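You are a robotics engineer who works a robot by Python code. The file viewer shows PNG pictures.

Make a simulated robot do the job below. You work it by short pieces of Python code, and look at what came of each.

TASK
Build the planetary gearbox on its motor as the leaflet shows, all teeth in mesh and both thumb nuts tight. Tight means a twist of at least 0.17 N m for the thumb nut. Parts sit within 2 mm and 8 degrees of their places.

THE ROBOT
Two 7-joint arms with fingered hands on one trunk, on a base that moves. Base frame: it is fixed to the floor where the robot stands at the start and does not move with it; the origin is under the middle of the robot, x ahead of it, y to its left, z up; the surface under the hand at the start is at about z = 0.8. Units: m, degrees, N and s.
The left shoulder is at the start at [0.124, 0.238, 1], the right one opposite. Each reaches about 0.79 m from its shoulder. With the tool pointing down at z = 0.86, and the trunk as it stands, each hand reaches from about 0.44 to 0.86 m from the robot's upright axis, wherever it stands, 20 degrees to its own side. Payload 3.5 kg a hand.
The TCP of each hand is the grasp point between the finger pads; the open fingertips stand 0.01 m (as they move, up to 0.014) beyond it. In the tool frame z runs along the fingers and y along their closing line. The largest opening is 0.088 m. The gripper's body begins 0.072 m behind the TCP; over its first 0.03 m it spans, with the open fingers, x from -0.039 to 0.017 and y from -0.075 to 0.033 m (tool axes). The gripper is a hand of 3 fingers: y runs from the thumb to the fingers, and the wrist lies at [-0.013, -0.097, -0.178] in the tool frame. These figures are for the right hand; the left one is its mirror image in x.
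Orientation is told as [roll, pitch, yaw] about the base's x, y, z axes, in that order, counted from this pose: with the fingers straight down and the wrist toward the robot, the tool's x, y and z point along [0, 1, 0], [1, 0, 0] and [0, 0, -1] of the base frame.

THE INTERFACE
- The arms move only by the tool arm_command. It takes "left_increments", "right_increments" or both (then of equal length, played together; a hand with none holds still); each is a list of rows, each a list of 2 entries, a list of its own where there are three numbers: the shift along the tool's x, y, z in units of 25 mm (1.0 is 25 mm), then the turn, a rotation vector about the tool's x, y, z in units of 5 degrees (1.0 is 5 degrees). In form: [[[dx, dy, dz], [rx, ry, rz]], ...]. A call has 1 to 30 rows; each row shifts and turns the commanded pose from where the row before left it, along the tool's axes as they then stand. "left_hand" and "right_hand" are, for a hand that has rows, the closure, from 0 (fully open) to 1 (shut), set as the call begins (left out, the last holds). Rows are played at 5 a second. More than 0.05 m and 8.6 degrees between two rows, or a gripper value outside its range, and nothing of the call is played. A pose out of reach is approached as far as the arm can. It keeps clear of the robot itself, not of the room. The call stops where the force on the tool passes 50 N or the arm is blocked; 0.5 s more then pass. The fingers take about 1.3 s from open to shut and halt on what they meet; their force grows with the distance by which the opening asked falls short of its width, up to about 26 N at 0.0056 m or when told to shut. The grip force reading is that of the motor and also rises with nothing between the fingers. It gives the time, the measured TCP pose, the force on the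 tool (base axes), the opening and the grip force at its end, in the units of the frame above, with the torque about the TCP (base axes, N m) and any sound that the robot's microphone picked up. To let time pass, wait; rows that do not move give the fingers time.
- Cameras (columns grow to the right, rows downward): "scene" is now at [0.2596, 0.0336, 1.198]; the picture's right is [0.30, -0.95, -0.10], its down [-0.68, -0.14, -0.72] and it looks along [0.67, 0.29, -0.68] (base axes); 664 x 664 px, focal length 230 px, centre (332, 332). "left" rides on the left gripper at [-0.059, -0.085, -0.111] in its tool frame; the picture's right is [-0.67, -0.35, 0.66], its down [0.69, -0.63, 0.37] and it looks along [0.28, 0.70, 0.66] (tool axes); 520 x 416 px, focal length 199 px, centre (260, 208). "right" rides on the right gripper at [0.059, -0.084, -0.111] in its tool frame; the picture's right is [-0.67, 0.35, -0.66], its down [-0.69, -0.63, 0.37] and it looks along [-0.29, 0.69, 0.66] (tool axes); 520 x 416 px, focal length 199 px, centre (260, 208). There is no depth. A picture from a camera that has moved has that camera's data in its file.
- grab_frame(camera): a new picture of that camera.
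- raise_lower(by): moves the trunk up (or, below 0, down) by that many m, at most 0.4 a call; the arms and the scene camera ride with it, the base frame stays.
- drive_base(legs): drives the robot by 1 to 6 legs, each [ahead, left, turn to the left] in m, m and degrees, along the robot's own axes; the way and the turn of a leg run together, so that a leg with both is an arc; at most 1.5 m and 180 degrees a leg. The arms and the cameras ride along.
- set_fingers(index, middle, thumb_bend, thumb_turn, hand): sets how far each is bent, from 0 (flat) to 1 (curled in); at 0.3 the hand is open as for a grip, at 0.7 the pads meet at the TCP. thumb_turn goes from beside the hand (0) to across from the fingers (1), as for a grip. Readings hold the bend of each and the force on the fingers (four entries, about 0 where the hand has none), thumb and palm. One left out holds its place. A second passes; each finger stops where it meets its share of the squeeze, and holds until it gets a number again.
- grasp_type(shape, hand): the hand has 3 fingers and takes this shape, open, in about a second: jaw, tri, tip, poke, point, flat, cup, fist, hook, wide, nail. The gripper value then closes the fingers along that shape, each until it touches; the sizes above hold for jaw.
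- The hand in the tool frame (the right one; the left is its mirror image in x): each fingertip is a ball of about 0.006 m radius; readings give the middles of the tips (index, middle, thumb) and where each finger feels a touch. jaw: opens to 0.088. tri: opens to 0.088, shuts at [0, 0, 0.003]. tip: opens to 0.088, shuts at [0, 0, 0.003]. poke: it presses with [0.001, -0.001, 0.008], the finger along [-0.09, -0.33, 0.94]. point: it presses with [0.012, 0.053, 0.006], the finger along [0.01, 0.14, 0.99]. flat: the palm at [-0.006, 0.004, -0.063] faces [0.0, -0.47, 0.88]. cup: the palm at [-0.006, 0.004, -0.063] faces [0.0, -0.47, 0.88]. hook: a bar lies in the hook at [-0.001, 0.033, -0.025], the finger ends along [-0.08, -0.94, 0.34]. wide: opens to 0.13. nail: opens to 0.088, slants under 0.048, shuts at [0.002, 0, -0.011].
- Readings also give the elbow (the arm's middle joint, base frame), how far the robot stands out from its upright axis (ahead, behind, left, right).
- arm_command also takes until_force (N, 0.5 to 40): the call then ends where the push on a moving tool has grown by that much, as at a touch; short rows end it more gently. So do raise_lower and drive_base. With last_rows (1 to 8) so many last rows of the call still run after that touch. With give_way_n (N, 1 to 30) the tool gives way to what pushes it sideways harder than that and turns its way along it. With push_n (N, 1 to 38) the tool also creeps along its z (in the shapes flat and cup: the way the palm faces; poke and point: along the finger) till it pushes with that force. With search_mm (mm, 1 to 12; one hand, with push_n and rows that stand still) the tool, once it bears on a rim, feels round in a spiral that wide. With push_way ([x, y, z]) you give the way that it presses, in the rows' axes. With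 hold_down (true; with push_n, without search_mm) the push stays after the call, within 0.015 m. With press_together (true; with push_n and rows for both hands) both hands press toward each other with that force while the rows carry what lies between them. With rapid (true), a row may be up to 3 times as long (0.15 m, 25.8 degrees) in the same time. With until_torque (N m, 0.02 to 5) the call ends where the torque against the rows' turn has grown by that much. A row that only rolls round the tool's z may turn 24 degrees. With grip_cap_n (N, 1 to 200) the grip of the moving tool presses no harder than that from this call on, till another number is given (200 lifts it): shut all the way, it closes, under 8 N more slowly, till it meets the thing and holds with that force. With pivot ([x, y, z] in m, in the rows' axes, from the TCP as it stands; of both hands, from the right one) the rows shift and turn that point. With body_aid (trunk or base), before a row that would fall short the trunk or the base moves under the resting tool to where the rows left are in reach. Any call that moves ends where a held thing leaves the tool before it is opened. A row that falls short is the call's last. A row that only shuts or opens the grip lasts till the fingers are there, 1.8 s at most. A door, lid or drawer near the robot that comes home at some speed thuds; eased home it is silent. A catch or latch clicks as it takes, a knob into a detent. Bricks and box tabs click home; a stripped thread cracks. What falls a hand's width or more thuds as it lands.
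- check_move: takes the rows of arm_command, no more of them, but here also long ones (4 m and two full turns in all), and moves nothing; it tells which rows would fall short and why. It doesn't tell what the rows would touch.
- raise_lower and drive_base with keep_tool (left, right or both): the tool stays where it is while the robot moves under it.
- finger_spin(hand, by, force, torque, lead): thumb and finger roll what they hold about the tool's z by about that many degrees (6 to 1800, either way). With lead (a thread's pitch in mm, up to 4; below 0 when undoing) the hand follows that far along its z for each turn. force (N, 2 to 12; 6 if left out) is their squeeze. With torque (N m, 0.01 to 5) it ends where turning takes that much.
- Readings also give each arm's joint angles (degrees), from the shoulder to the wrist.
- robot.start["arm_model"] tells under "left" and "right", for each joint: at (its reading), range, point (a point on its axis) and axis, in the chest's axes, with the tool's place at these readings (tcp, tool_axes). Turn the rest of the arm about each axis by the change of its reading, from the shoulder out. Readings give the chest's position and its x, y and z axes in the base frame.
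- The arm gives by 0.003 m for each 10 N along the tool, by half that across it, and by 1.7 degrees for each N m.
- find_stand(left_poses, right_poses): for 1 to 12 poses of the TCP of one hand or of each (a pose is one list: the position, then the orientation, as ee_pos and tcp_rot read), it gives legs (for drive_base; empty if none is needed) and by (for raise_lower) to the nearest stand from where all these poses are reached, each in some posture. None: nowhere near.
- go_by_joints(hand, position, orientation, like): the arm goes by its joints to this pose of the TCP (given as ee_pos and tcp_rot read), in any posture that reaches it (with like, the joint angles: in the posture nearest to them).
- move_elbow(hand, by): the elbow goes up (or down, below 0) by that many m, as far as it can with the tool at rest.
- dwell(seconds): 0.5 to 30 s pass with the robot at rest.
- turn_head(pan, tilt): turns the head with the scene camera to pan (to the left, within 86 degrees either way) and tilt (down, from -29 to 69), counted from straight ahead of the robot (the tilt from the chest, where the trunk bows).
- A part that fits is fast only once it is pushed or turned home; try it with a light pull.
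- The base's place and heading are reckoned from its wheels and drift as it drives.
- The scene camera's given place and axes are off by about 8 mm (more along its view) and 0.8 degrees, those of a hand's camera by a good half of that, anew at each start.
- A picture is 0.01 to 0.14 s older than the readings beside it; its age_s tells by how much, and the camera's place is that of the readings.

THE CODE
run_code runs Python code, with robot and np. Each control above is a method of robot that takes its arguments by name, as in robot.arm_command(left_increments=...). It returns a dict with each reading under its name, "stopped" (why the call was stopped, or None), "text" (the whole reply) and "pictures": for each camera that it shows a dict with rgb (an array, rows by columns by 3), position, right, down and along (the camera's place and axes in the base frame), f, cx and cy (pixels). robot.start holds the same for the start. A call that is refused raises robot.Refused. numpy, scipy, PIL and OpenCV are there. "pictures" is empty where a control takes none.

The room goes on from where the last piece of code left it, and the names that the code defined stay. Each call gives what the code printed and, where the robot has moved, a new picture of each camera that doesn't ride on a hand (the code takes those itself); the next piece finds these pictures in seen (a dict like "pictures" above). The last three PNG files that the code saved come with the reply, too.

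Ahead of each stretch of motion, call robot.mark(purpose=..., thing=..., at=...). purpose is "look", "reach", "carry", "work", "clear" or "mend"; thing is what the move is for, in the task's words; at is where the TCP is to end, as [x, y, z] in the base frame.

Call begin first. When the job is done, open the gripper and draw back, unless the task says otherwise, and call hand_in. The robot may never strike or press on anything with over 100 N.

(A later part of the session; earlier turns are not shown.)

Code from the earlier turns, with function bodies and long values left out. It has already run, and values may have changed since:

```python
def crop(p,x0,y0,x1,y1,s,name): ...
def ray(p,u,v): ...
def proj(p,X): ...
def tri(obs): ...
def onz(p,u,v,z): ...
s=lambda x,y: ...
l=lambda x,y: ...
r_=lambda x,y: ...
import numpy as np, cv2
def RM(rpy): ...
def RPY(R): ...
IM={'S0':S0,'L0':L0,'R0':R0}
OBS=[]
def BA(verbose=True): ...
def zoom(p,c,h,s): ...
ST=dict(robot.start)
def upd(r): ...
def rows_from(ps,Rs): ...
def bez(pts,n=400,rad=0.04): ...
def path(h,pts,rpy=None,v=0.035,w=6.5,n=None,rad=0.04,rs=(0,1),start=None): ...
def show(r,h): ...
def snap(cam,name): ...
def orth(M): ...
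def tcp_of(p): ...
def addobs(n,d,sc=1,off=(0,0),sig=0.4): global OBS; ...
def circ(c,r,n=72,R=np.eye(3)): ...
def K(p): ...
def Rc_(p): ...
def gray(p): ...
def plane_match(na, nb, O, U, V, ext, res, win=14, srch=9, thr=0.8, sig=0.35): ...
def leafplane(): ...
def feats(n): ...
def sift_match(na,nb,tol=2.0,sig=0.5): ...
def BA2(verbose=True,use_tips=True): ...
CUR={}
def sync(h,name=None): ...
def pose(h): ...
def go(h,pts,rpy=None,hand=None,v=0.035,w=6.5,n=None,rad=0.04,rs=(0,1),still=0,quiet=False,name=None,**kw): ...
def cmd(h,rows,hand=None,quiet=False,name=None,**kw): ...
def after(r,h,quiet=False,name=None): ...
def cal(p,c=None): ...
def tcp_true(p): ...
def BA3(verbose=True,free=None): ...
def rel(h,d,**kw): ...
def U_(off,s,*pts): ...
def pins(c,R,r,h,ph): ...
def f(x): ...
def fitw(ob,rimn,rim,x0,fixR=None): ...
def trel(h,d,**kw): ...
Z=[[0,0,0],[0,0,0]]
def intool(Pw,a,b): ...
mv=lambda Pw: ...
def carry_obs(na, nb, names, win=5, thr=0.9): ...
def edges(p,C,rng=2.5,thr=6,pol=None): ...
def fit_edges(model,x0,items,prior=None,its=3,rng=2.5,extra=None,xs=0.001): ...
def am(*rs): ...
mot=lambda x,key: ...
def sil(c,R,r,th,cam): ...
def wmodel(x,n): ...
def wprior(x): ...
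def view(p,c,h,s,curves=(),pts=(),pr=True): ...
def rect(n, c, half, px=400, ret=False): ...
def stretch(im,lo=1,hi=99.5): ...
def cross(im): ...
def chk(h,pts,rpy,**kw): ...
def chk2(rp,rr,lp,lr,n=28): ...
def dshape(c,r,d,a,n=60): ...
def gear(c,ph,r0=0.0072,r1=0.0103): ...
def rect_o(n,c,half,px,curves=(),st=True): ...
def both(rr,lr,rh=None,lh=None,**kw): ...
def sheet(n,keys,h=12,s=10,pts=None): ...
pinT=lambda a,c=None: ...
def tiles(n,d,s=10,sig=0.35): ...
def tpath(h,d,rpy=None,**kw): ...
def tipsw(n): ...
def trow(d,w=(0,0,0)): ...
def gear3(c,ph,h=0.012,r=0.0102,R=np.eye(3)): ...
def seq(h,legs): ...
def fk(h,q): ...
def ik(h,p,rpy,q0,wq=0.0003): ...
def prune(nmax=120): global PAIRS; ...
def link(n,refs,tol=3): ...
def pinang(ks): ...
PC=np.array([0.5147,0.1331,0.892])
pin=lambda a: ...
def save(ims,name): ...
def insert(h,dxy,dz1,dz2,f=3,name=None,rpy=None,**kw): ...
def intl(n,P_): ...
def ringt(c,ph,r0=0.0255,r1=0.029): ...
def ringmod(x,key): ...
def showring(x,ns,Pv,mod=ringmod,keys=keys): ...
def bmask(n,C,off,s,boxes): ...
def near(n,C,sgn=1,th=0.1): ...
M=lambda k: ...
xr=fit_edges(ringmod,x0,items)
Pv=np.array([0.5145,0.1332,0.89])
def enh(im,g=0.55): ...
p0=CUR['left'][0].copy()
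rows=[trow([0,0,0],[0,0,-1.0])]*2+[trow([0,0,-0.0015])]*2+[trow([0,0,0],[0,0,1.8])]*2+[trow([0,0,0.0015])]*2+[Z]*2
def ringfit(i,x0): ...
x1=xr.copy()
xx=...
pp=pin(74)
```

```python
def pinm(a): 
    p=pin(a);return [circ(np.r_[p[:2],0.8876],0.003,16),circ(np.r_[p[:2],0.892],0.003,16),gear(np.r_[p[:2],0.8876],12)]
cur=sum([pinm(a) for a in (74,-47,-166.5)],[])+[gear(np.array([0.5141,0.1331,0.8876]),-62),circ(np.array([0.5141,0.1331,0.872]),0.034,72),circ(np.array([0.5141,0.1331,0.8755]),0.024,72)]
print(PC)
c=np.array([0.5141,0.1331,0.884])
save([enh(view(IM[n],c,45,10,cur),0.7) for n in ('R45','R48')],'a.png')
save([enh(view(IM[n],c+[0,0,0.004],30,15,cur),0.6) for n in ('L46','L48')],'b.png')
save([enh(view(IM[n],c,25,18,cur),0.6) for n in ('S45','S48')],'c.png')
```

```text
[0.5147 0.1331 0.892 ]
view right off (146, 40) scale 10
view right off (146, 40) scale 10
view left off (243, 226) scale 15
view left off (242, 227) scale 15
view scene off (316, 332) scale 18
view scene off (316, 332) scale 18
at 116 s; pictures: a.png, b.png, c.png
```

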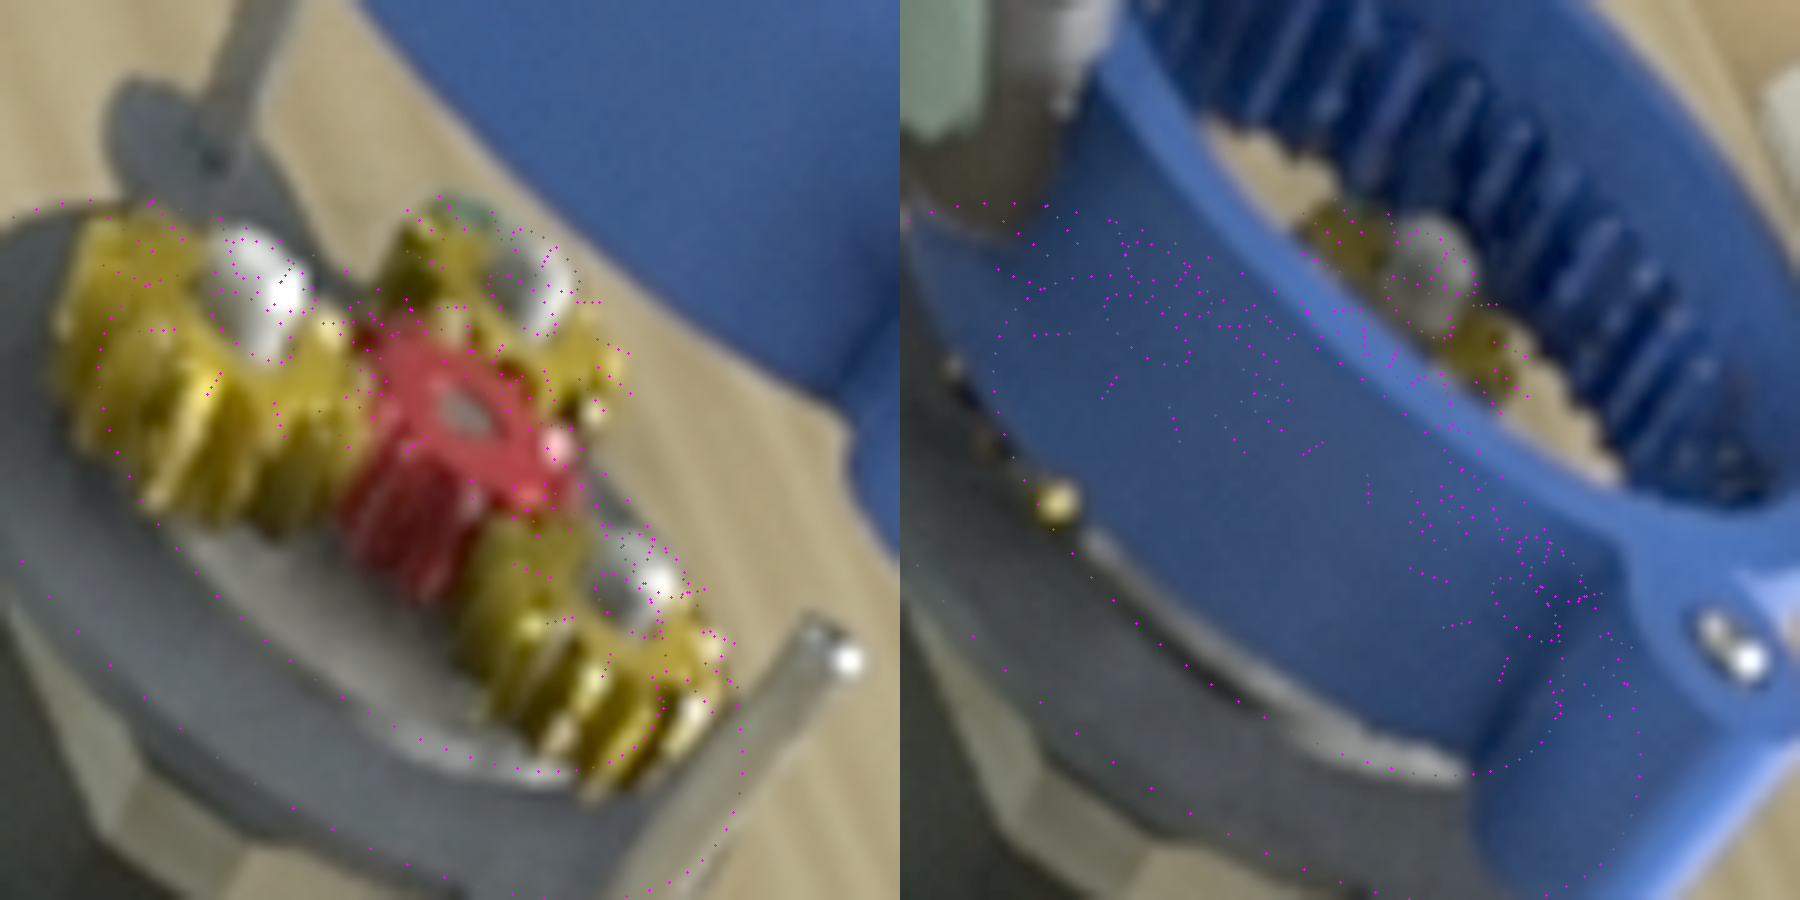

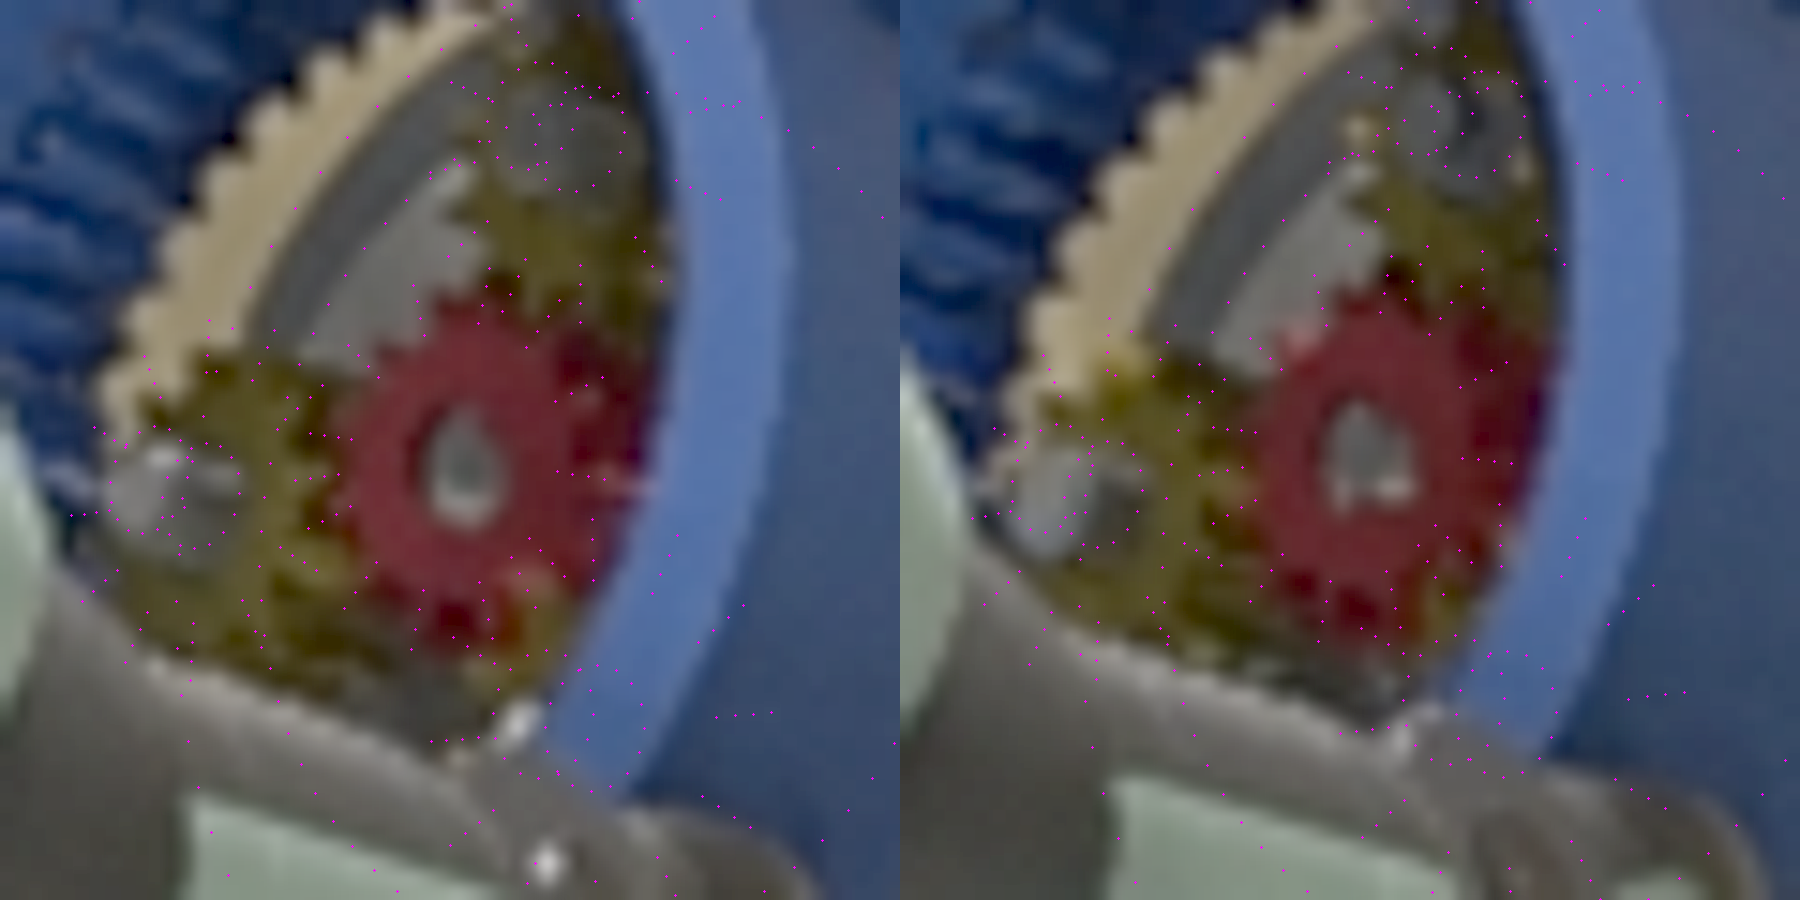

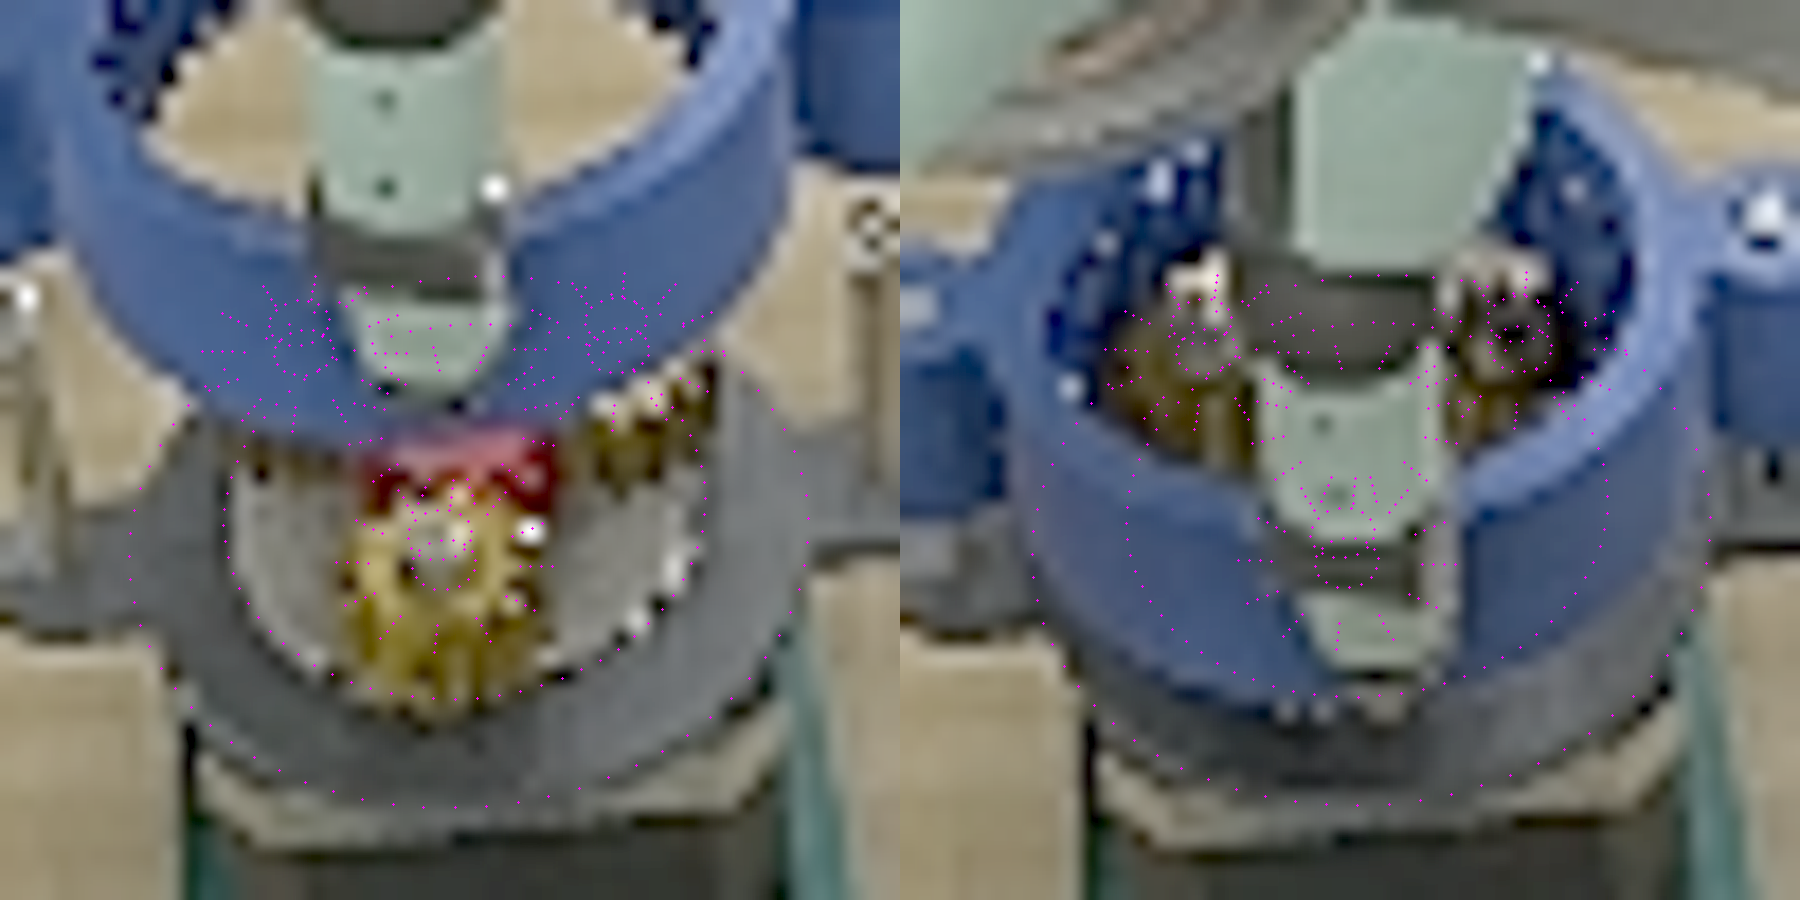

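```python
p0=CUR['left'][0].copy()
robot.mark(purpose="work",thing="blue ring gear",at=(p0+[0,0,-0.014]).tolist())
rows=[trow([0,0,-0.0015],[0,0,-0.5]),trow([0.0006,-0.0002,-0.0015],[0,0,-0.4]),trow([0.0007,-0.0002,0]),trow([0,0,0.0015])]
r=cmd('left',rows)
rows=[Z,Z]+[trow([a*0.001,b*0.001,0]) for a,b in ((0.5,0),(-0.8,-0.7),(-1.2,0),(-1.0,0.8),(1.0,1.0),(1.2,0),(0.8,-0.8),(-1.0,0))]+[Z]*2
r=cmd('left',rows,name='L49',push_n=7)
sync('right','R49');snap('scene','S49')
print(CUR['left'][0]-p0)
save([view(IM['L49'],Pv,70,6),view(IM['R49'],Pv,70,6)],'w.png')
```

```text
left t 117.7 stop: None | cam-tcp [0.5153 0.1287 0.9022] [-0.1 -0.  12.1] read [0.5155, 0.1282, 0.9017] [0.0, 0.2, 12.1]
   F [0.1, -3.3, 1.0] M [-0.02, 0.0, 0.02] w 0.054 grip 12.2 ff [5.4, 5.6, 0.0, 0.0, 11.4, 0.0] tips [[-0.0046, 0.033, 0.0029], [0.0091, 0.0345, 0.003], [-0.0007, -0.0343, 0.003]] q [147.0, 64.3, -114.9, 127.9, 99.5, -80.7, 129.5]
   > left_touch: [[-0.005, 0.0317, 0.0032], [0.0086, 0.0344, 0.0042], [-0.001, -0.0331, 0.0034]]
   > left joints allow a turn about the tool's z of: [140.0, -80.0]
left t 120.8 stop: None | cam-tcp [0.5147 0.1282 0.8991] [-0.1 -0.1 12. ] read [0.5154, 0.129, 0.8995] [-0.1, -0.2, 12.0]
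   F [0.3, -2.1, 4.6] M [-0.02, -0.04, 0.08] w 0.053 grip 12.2 ff [6.1, 5.7, 0.0, 0.1, 12.0, 0.0] tips [[-0.0062, 0.0314, 0.0041], [0.0091, 0.0345, 0.003], [-0.002, -0.0327, 0.0024]] q [146.5, 64.1, -114.9, 128.0, 98.7, -80.5, 130.1]
   > left_mean force: [0.62, -2.25, 5.28]
   > left_touch: [[-0.0057, 0.0318, 0.0041], [0.0097, 0.0344, 0.0023], [-0.0013, -0.0331, 0.0021]]
   > right_mean force: [-0.4, -0.35, 0.14]
   > left joints allow a turn about the tool's z of: [140.0, -80.0]
[-0.0007  0.     -0.004 ]
view left off (198, 184) scale 6
view right off (125, 7) scale 6
at 122 s; pictures: scene, w.png
```

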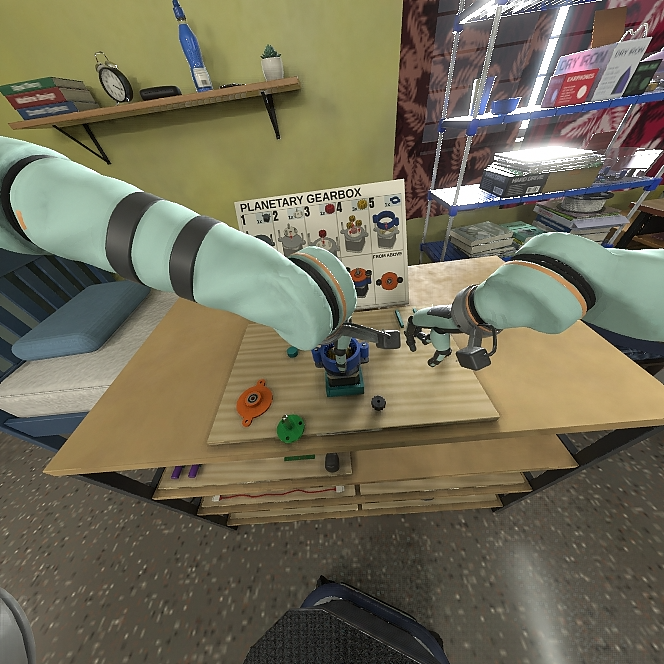

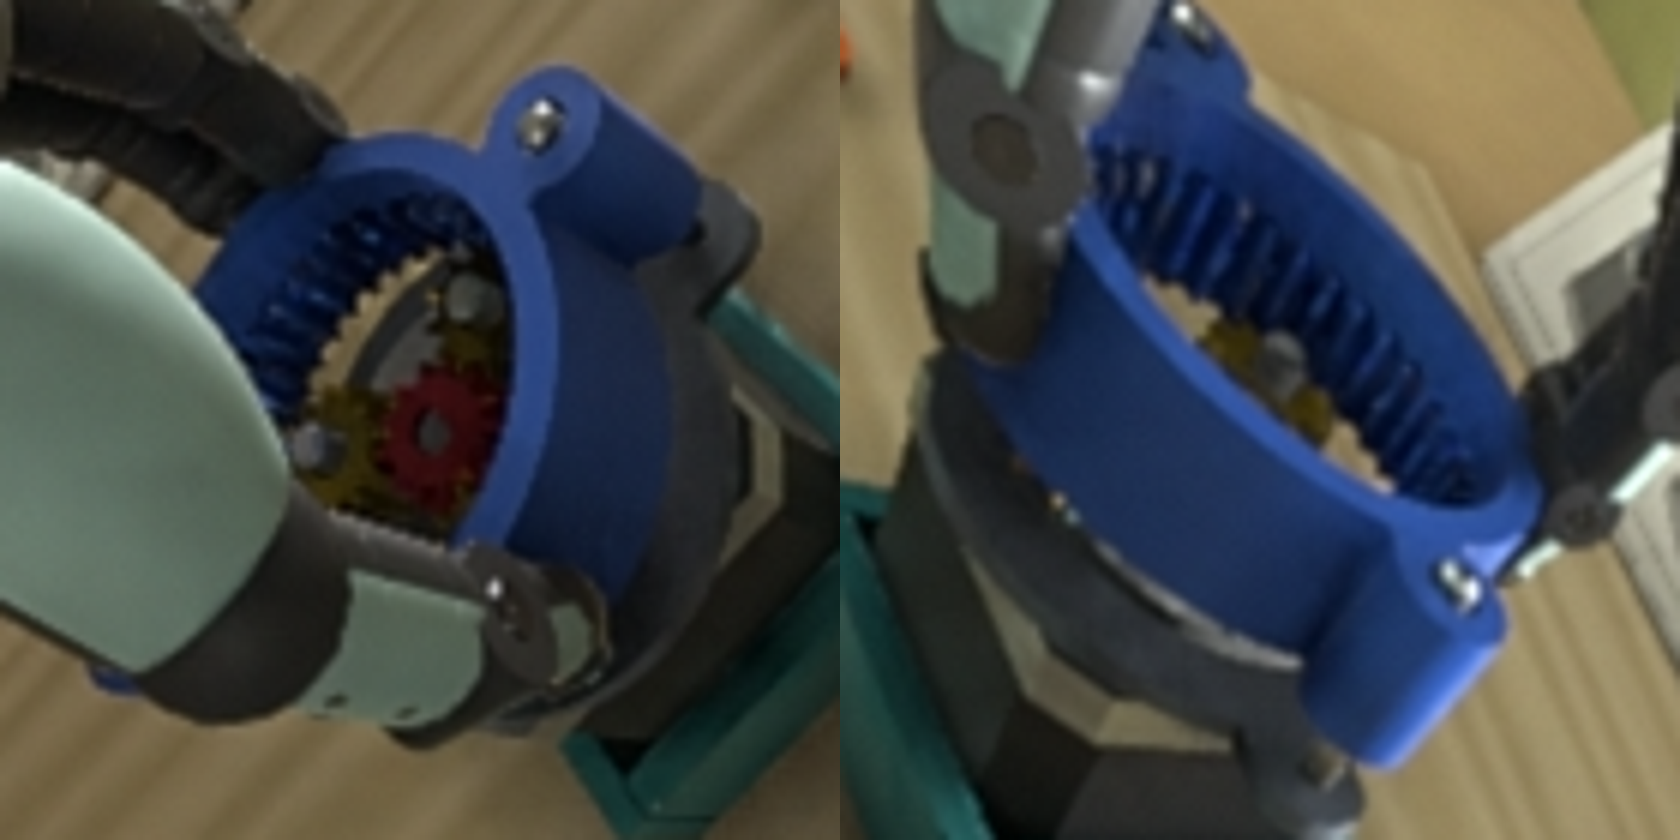

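```python
p0,R0_=CUR['left'][0].copy(),CUR['left'][1].copy()
pn=pin(-166.5);print(pn)
Rw=RM([0,0,13])
tgt=np.r_[(pn+Rw@np.array([0,0.0515,0]))[:2],0.922]
pts=[p0+[0,0,0.034],np.r_[tgt[:2],0.933],tgt]
print(tgt,chk('left',pts,[0,0,13],rad=0.008))
robot.mark(purpose="mend",thing="blue ring gear",at=tgt.tolist())
rows=[Z]*4+path('left',pts,[0,0,13],n=10,rad=0.008)
r=cmd('left',rows,hand=0.0,name='L50')
sync('right','R50');snap('scene','S50')
link('L50',['L45','L46','L48','L27']);link('R50',['R20','R29']);link('S50',['S40','S45'])
save([view(IM['L50'],Pv,70,6),view(IM['R50'],Pv,70,6)],'w.png')
```

```text
[0.4972 0.1289 0.892 ]
[0.5474 0.1405 0.922 ] every row is in reach
left t 129.6 stop: None | cam-tcp [0.5478 0.1406 0.9208] [-0.   0.2 12.9] read [0.5463, 0.1408, 0.9215] [0.1, 0.2, 12.8]
   F [1.0, -0.7, -0.9] M [0.0, 0.01, -0.01] w 0.082 grip 0.1 ff [0.0, 0.0, 0.0, 0.0, 0.0, 0.1] tips [[-0.0049, 0.0479, 0.0032], [0.0094, 0.0503, 0.0039], [0.0006, -0.0508, 0.0007]] q [145.9, 65.6, -113.6, 120.6, 102.2, -80.4, 121.2]
   > left joints allow a turn about the tool's z of: [130.0, -80.0]
links L50 [619, 692, 659, 16]
links R50 [379, 183]
links S50 [138, 0]
view left off (239, 224) scale 6
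view right off (125, 8) scale 6
at 130 s; pictures: scene, w.png
```

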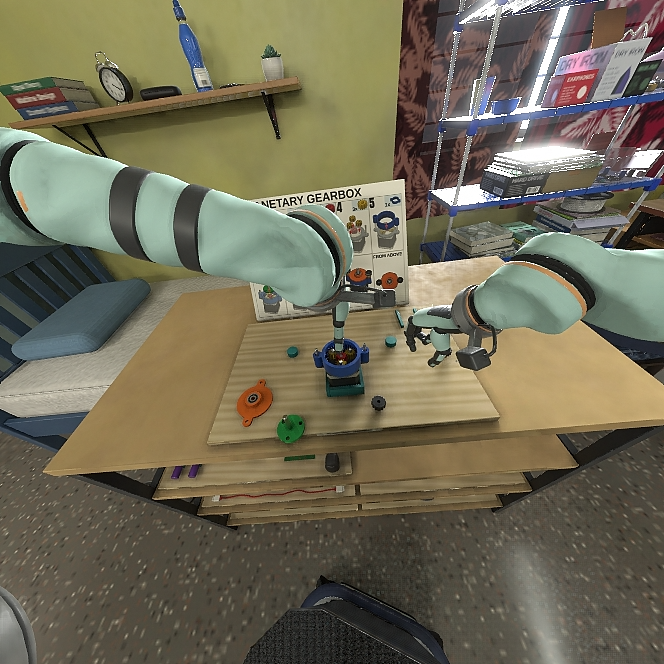

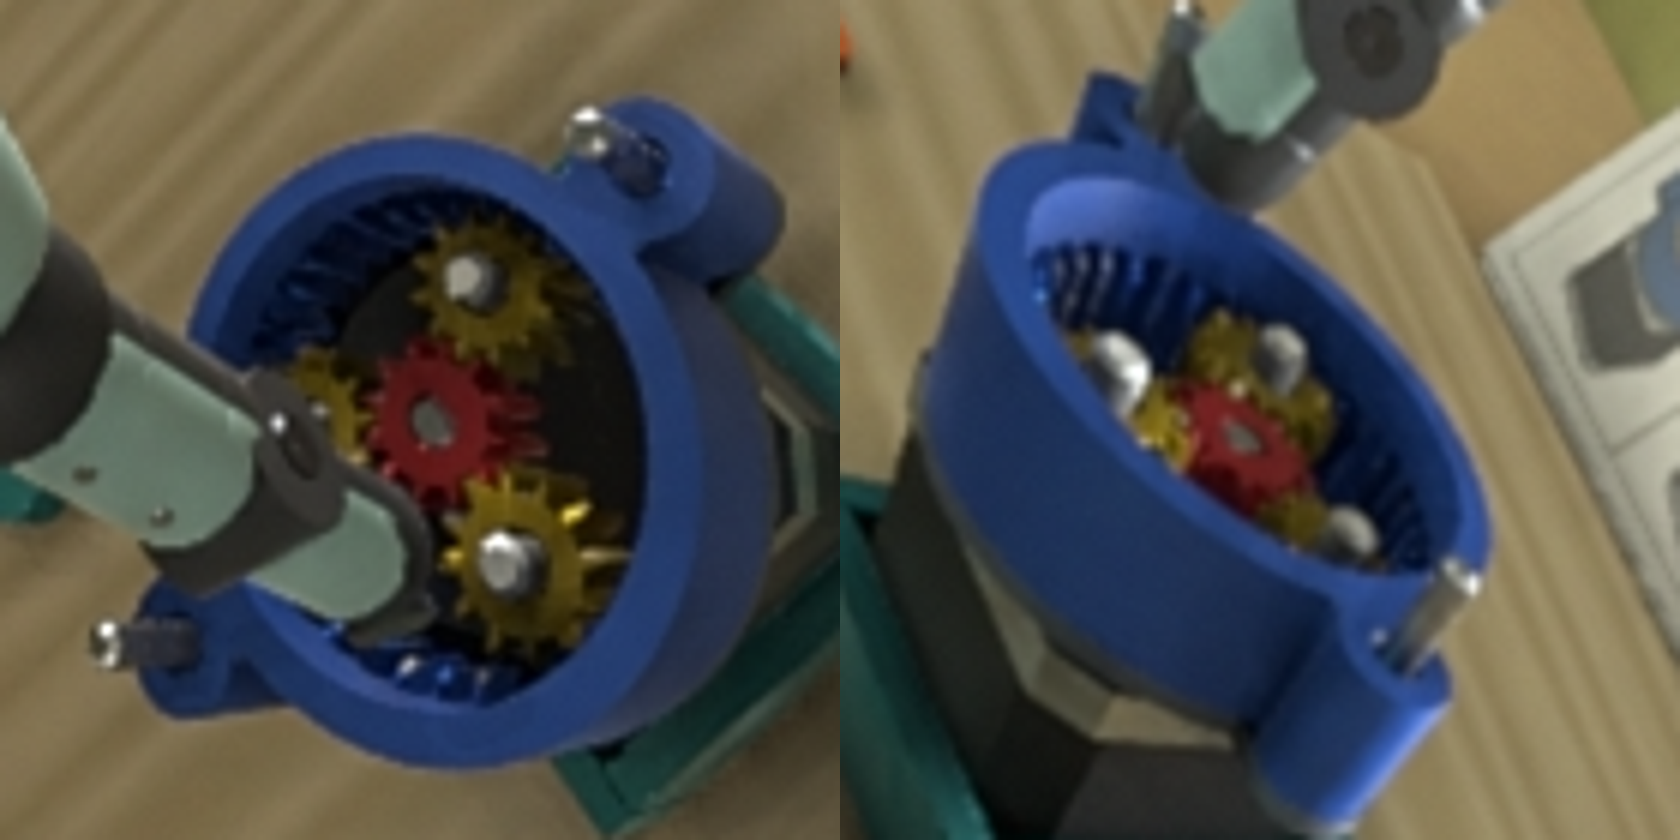

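```python
addobs('L50',{'shT':(432,421),'u2':(461,273),'u3':(499,560),'sR':(583,128),'sL':(103,645)},6,(239,224),0.45)
addobs('R50',{'shT':(402,433),'u1':(445,343),'u2':(515,523),'u3':(287,353),'sR':(627,572)},6,(125,8),0.5)
X=BA3(verbose=['L50','R50','S50'])
for k in ('u2','u3','shT','sR','sL'): print(k,X[k],np.degrees(np.arctan2(*(X[k]-X['shT'])[[1,0]])),np.linalg.norm((X[k]-X['shT'])[:2]))
def angm(C,rng_):
    d=C-C.mean(0);a=np.degrees(np.arctan2(d[:,1],d[:,0]));m=np.zeros(len(C),bool)
    for lo,hi in rng_: m|=((a-lo)%360)<(hi-lo)
    return m
x1=xr.copy();x1[:3]=[0.5143,0.1329,0.896];x1[3:5]=0
M=lambda k:ringmod(x1,k)
items=[('L50','to',angm(M('to'),[(-45,30),(130,260)]),None),('L50','ti',angm(M('ti'),[(-220,30)]),None),('L50','tR',angm(M('tR'),[(-200,0)]),None),('L50','tL',angm(M('tL'),[(60,220)]),None),
('R50','to',angm(M('to'),[(-30,80),(130,270)]),None),('R50','ti',angm(M('ti'),[(130,280)]),None),('R50','bo',angm(M('bo'),[(-170,-90)]),None)]
xx=fit_edges(ringmod,x1,items,prior=lambda x:(x[6:]-xr[6:])/0.0001);print(np.round(xx[:3],4),'bottom',round(xx[2]-xx[8],4),'tilt/yaw',np.round(np.degrees(xx[3:6]/0.04),2))
save(showring(xx,[('L50',62,7),('R50',65,7)],xx[:3]-[0,0,0.008]),'a.png')
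save([enh(rect('L50',np.array([0.5141,0.1331,0.8876]),0.036,900),0.7),enh(view(IM['S50'],Pv,30,15),0.7)],'b.png')
```

```text
scene [ 2.6 -2.1  4.4] [ 0.2  -0.76 -0.4 ] sd [0.7 0.9 0.8] [0.08 0.08 0.07]
left [-1.3 -0.6 -0.6] [ 0.53  0.39 -0.28] sd [0.6 0.4 0.7] [0.06 0.05 0.06]
right [4.1 0.4 4.4] [ 0.16 -0.24  0.41] sd [0.6 0.4 0.6] [0.06 0.06 0.06]
dz -0.0002 named rms 0.360750301824369 pairs 11423 0.20354472975899135 tips [-0.3 -0.4  0.2  0.  -0.1 -0.2  0.2  0.7  0.3  0.3 -0.7 -0.8 -0.6  0.8  0.3  0.  -1.1 -0.4 -1.1 -1.7]
  L50 [-0.4  0.   0.1] [-0.07  0.11  0.02] [0.5472 0.1405 0.9207]
  R50 [ 0.1 -0.7  1.1] [ 0.05  0.   -0.01] [0.5542 0.0004 0.879 ]
  S50 [-0.6  0.7  0.2] [-0.03 -0.13 -0.1 ] 
u2 [0.5267 0.1201 0.8926] -45.53881371547446 0.01816542128350326
u3 [0.4969 0.1278 0.893 ] -162.86537707451322 0.017825755404655204
shT [0.514  0.1331 0.8869] 0.0 0.0
sR [0.529  0.0944 0.9107] -68.79791243061507 0.04147416033007695
sL [0.4997 0.171  0.9104] 110.57921261980682 0.04047179926217449
   L50 to n 37 med -0.08 mad 0.11
   L50 ti n 48 med 0.0 mad 0.18
   L50 tR n 19 med -0.01 mad 0.11
   L50 tL n 12 med -0.04 mad 0.1
   R50 to n 48 med 0.05 mad 0.11
   R50 ti n 28 med 0.15 mad 0.25
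   R50 bo n 12 med -0.2 mad 0.2
[0.5134 0.1326 0.8961] bottom 0.8728 tilt/yaw [-0.17 -0.04 -0.79]
view left off (249, 233) scale 7
view right off (127, 15) scale 7
view scene off (311, 325) scale 15
at 130 s; pictures: a.png, b.png
```

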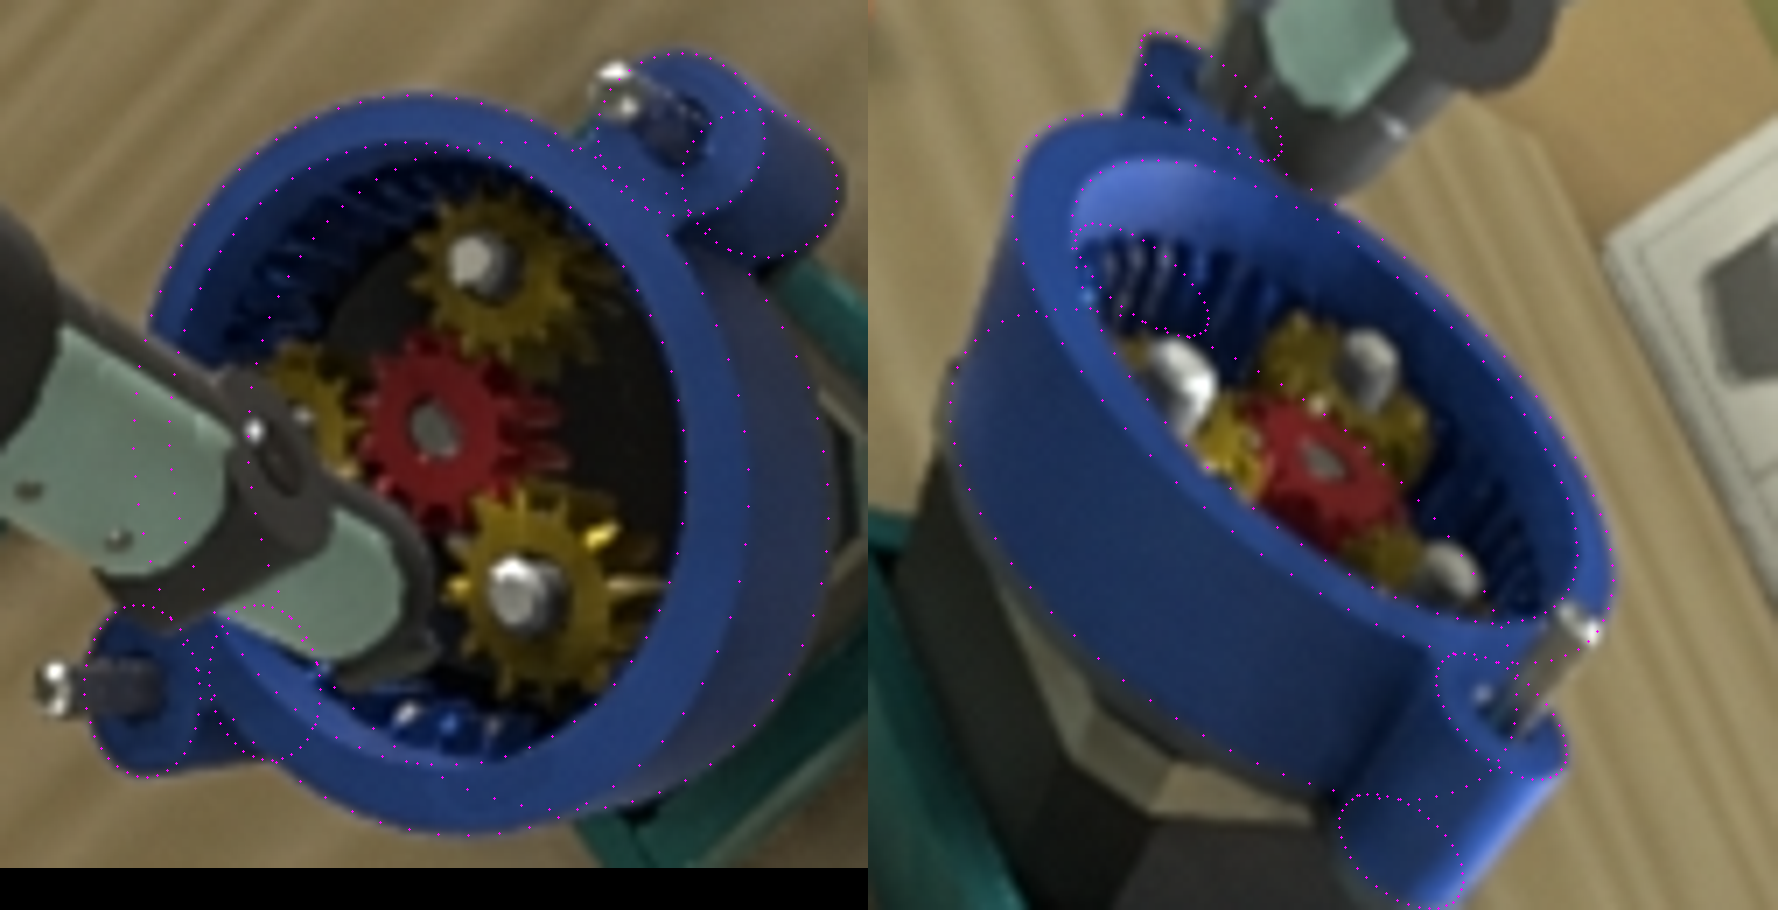

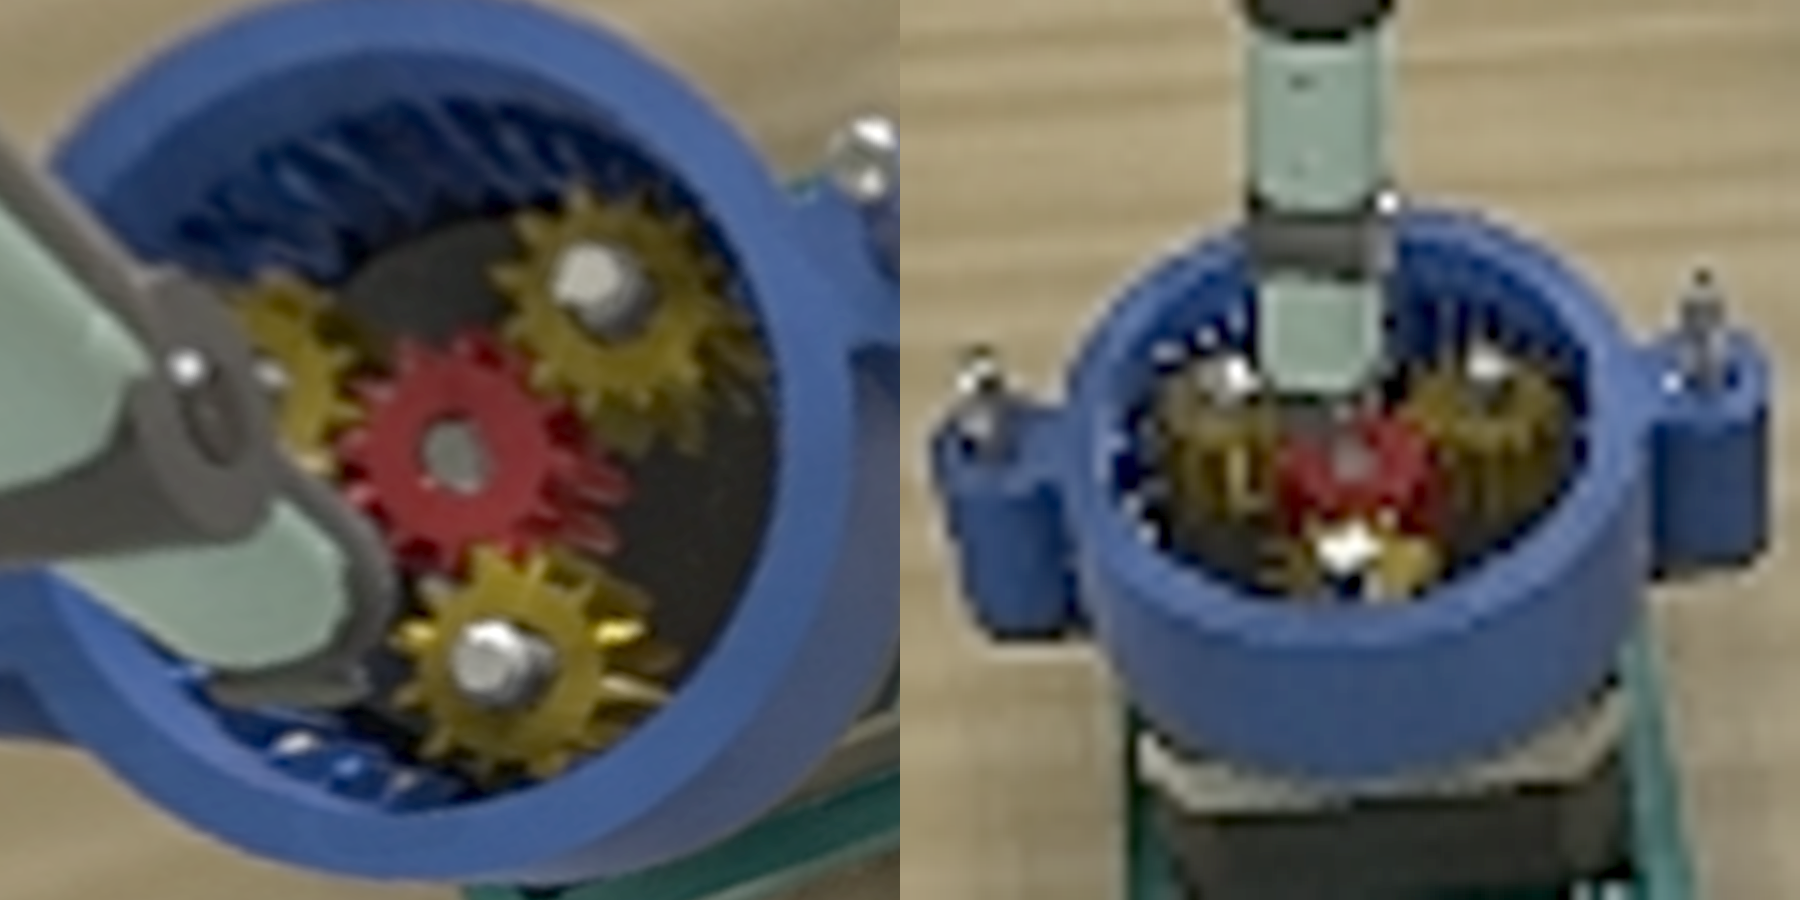

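```python
addobs('S50',{'u1':(328,370),'u2':(590,360),'u3':(447,545),'shT':(452,460)},15,(311,325),0.5)
g=X['gshaft']
save([enh(view(IM['S50'],g-[0,0,0.02],24,24,[],[X[k] for k in('gh1','gh2','gh3','gshaft')]),0.8),enh(view(IM['R50'],g-[0,0,0.03],45,7,[],[X[k] for k in('gh1','gh2','gh3','gshaft')]),0.8)],'a.png')
print([(o[0],o[1]) for o in OBS if o[1] in('gh1','gh2','gh3','gshaft')])
p0=CUR['left'][0]
for yw in (10,-10,-30,-50,-70,-90):
    print(yw,chk('left',[p0+[0,0,0.03],np.r_[g[:2],0.93],np.r_[g[:2],0.845]],[0,0,yw]))
print(ST['right_fingertips'])
```

```text
view scene off (264, 399) scale 24
view right off (-48, -41) scale 7
[('S0', 'gshaft'), ('L0', 'gshaft'), ('S0', 'gh1'), ('L0', 'gh1'), ('S0', 'gh2'), ('L0', 'gh2'), ('S0', 'gh3'), ('L0', 'gh3'), ('R15', 'gh3'), ('R15', 'gh1'), ('L15', 'gshaft'), ('L15', 'gh1'), ('L15', 'gh2'), ('L15', 'gh3'), ('L16', 'gshaft'), ('L16', 'gh1'), ('L16', 'gh2'), ('L16', 'gh3'), ('S18', 'gh3'), ('L18', 'gshaft'), ('L18', 'gh1'), ('L18', 'gh3'), ('S19', 'gh3'), ('L19', 'gshaft'), ('L19', 'gh1'), ('L19', 'gh2'), ('L19', 'gh3'), ('L20', 'gh3'), ('L20', 'gh1'), ('L20', 'gshaft'), ('S23', 'gh3'), ('L23', 'gh1')]
10 left hand would fall short: row 16, 17, 18, 19, 20, 21, 22, 23, 24, 26 (row 16: joint 1, 4 at its end (1 is at the shoulder); short by 0.011 m and 0.0 degrees; the last pose is in reach with the trunk moved by 0.05 m; with body_ai
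-10 left hand would fall short: row 16, 17, 18, 19, 20, 21, 22, 23, 24, 25, 26 (row 16: joint 1, 4 at its end (1 is at the shoulder); short by 0.014 m and 1.0 degrees; the last pose is in reach with the trunk moved by 0.05 m; with bod
-30 left hand would fall short: row 16, 17, 18, 19, 20, 21, 22, 23, 25 (row 16: joint 1, 4 at its end (1 is at the shoulder); short by 0.013 m and 2.0 degrees; the last pose is in reach with the trunk moved by 0.05 m; with body_aid th
-50 left hand would fall short: row 16, 17, 18, 19, 20 (row 16: joint 4 at its end (1 is at the shoulder); short by 0.009 m and 2.0 degrees; another posture of the arm reaches the last pose; with body_aid the robot looks for a place f
-70 every row is in reach
-90 every row is in reach
[[-0.0003, 0.0196, 0.0026], [-0.0074, -0.0037, -0.0404], [-0.0001, -0.0209, 0.0022]]
at 130 s; pictures: scene, a.png
```

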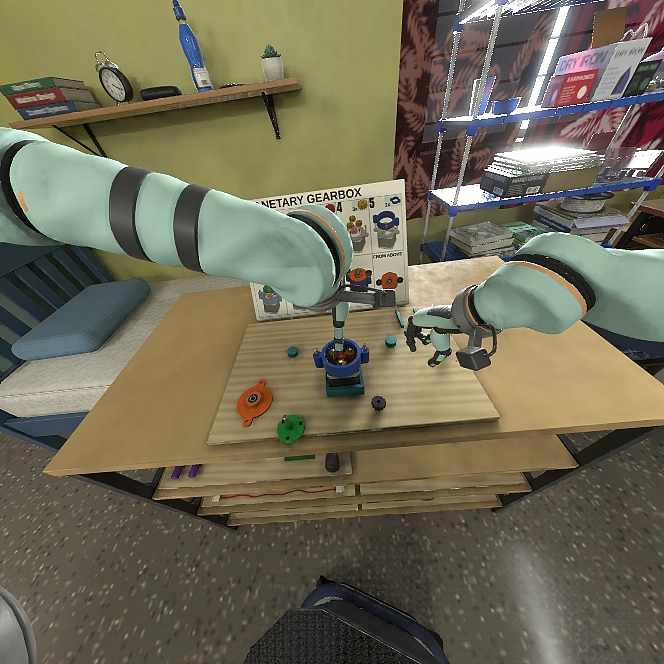

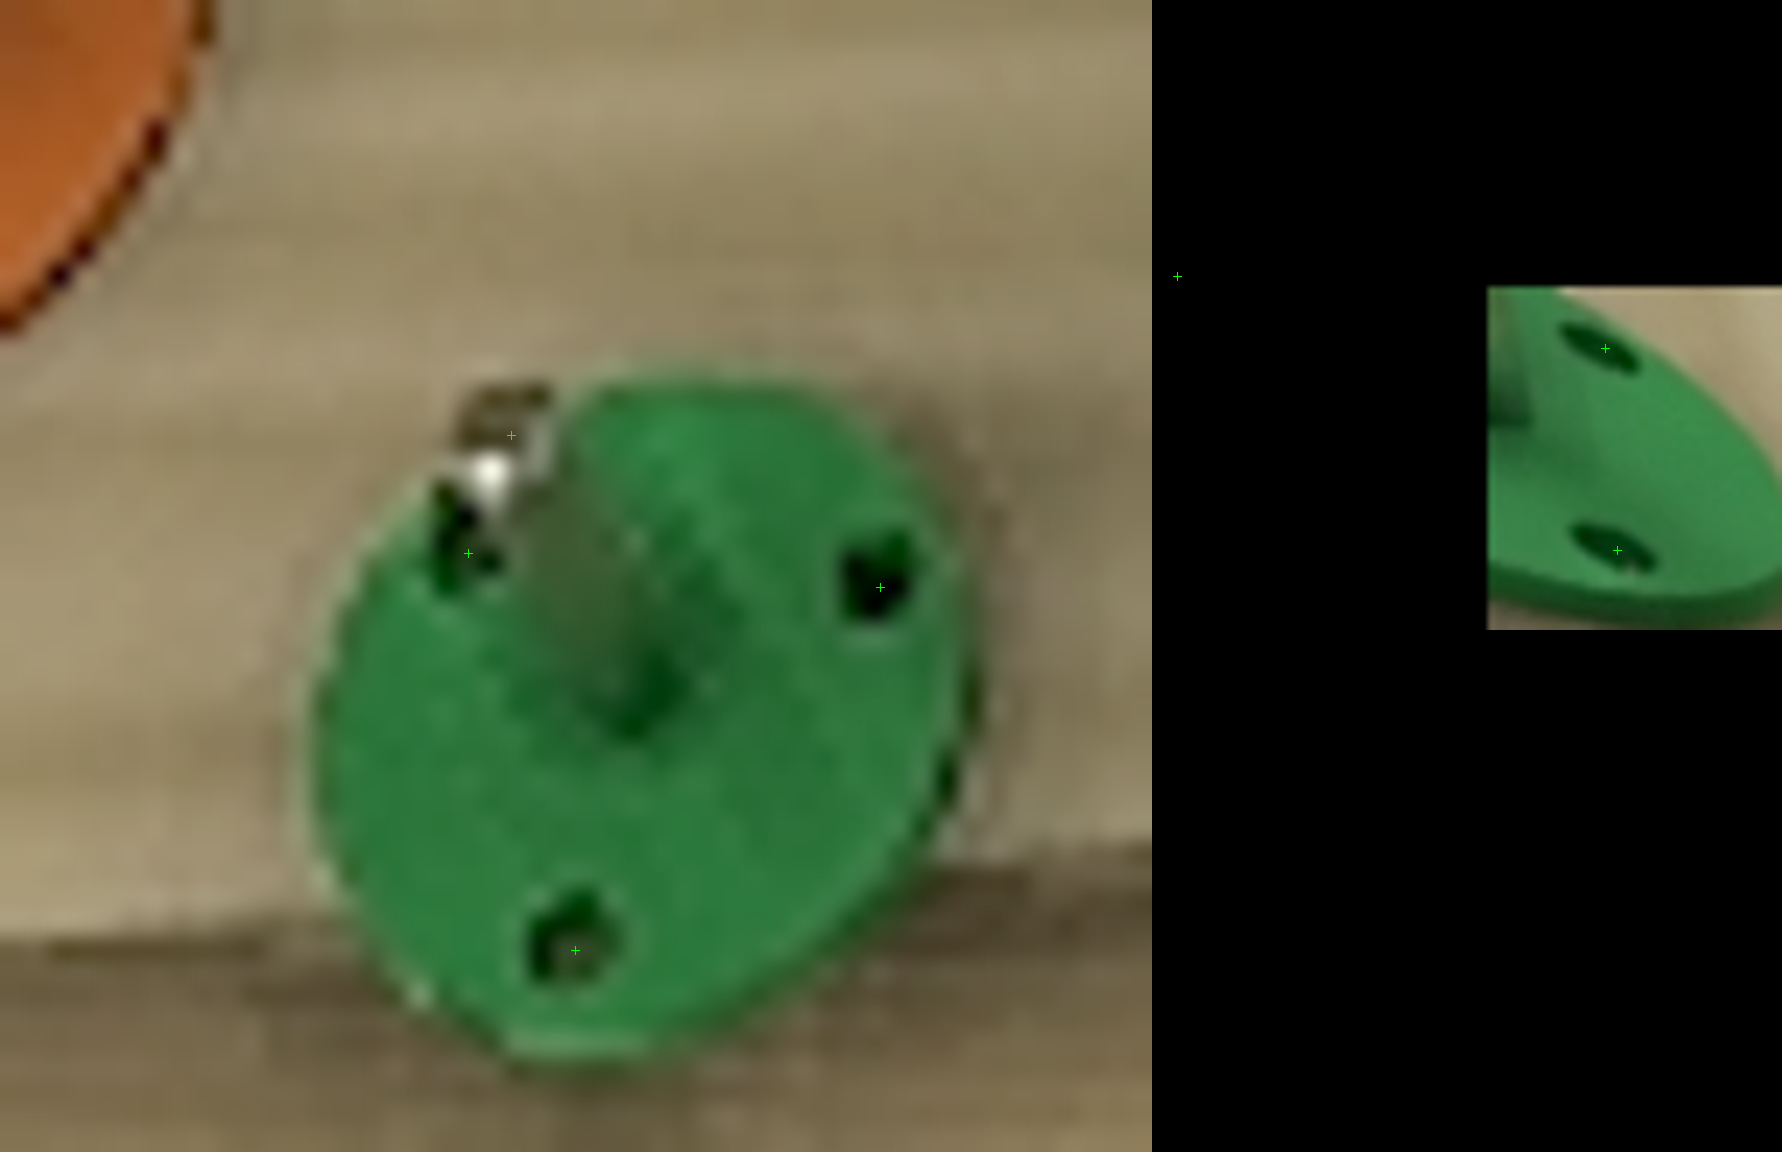

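```python
hv=np.r_[g[:2],0.878]
pts=[p0+[-0.01,0.01,0.025],np.r_[g[0]+0.015,g[1]+0.005,0.94],hv]
c=chk('left',pts,[0,0,-78],rs=(0,0.8));print(c)
if c.startswith('every'):
    robot.mark(purpose="reach",thing="green output carrier",at=[g[0],g[1],0.847])
    after(robot.grasp_type(shape='tip',hand='left'),'left',quiet=True)
    r=go('left',pts,[0,0,-78],hand=0.72,rs=(0,0.8),name='L51')
    sync('right','R51');snap('scene','S51')
    link('L51',['L15','L16','L18','L19','L20','L23','L38']);link('S51',['S40','S45','S50'])
    save([enh(view(IM['L51'],g-[0,0,0.015],65,7,[],[X[k] for k in('gh1','gh2','gh3','gshaft')]),0.8),enh(view(IM['S51'],g,45,9,[],[X[k] for k in('gh1','gh2','gh3','gshaft')]),0.8)],'w.png')
```

```text
every row is in reach
left t 135.7 stop: None | cam-tcp [0.397  0.1949 0.8781] [  0.1  -0.1 -77.8] read [0.3963, 0.1948, 0.8784] [0.0, -0.1, -77.9]
   F [0.6, 0.6, 0.2] M [0.02, 0.01, 0.01] w 0.0226 grip 0.0 ff [0.0, 0.0, 0.0, 0.1, 0.1, 0.1] tips [[-0.0003, 0.0185, 0.0026], [0.0074, -0.0032, -0.0393], [-0.0004, -0.019, 0.0035]] q [122.8, 104.1, -99.2, 138.4, 135.1, -52.9, -16.2]
   > left joints allow a turn about the tool's z of: [40.0, -10.0]
links L51 [2, 1, 3, 0, 8, 188, 187]
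links S51 [79, 0, 0]
view left off (227, 192) scale 7
view scene off (241, 372) scale 9
at 136 s; pictures: scene, w.png
```

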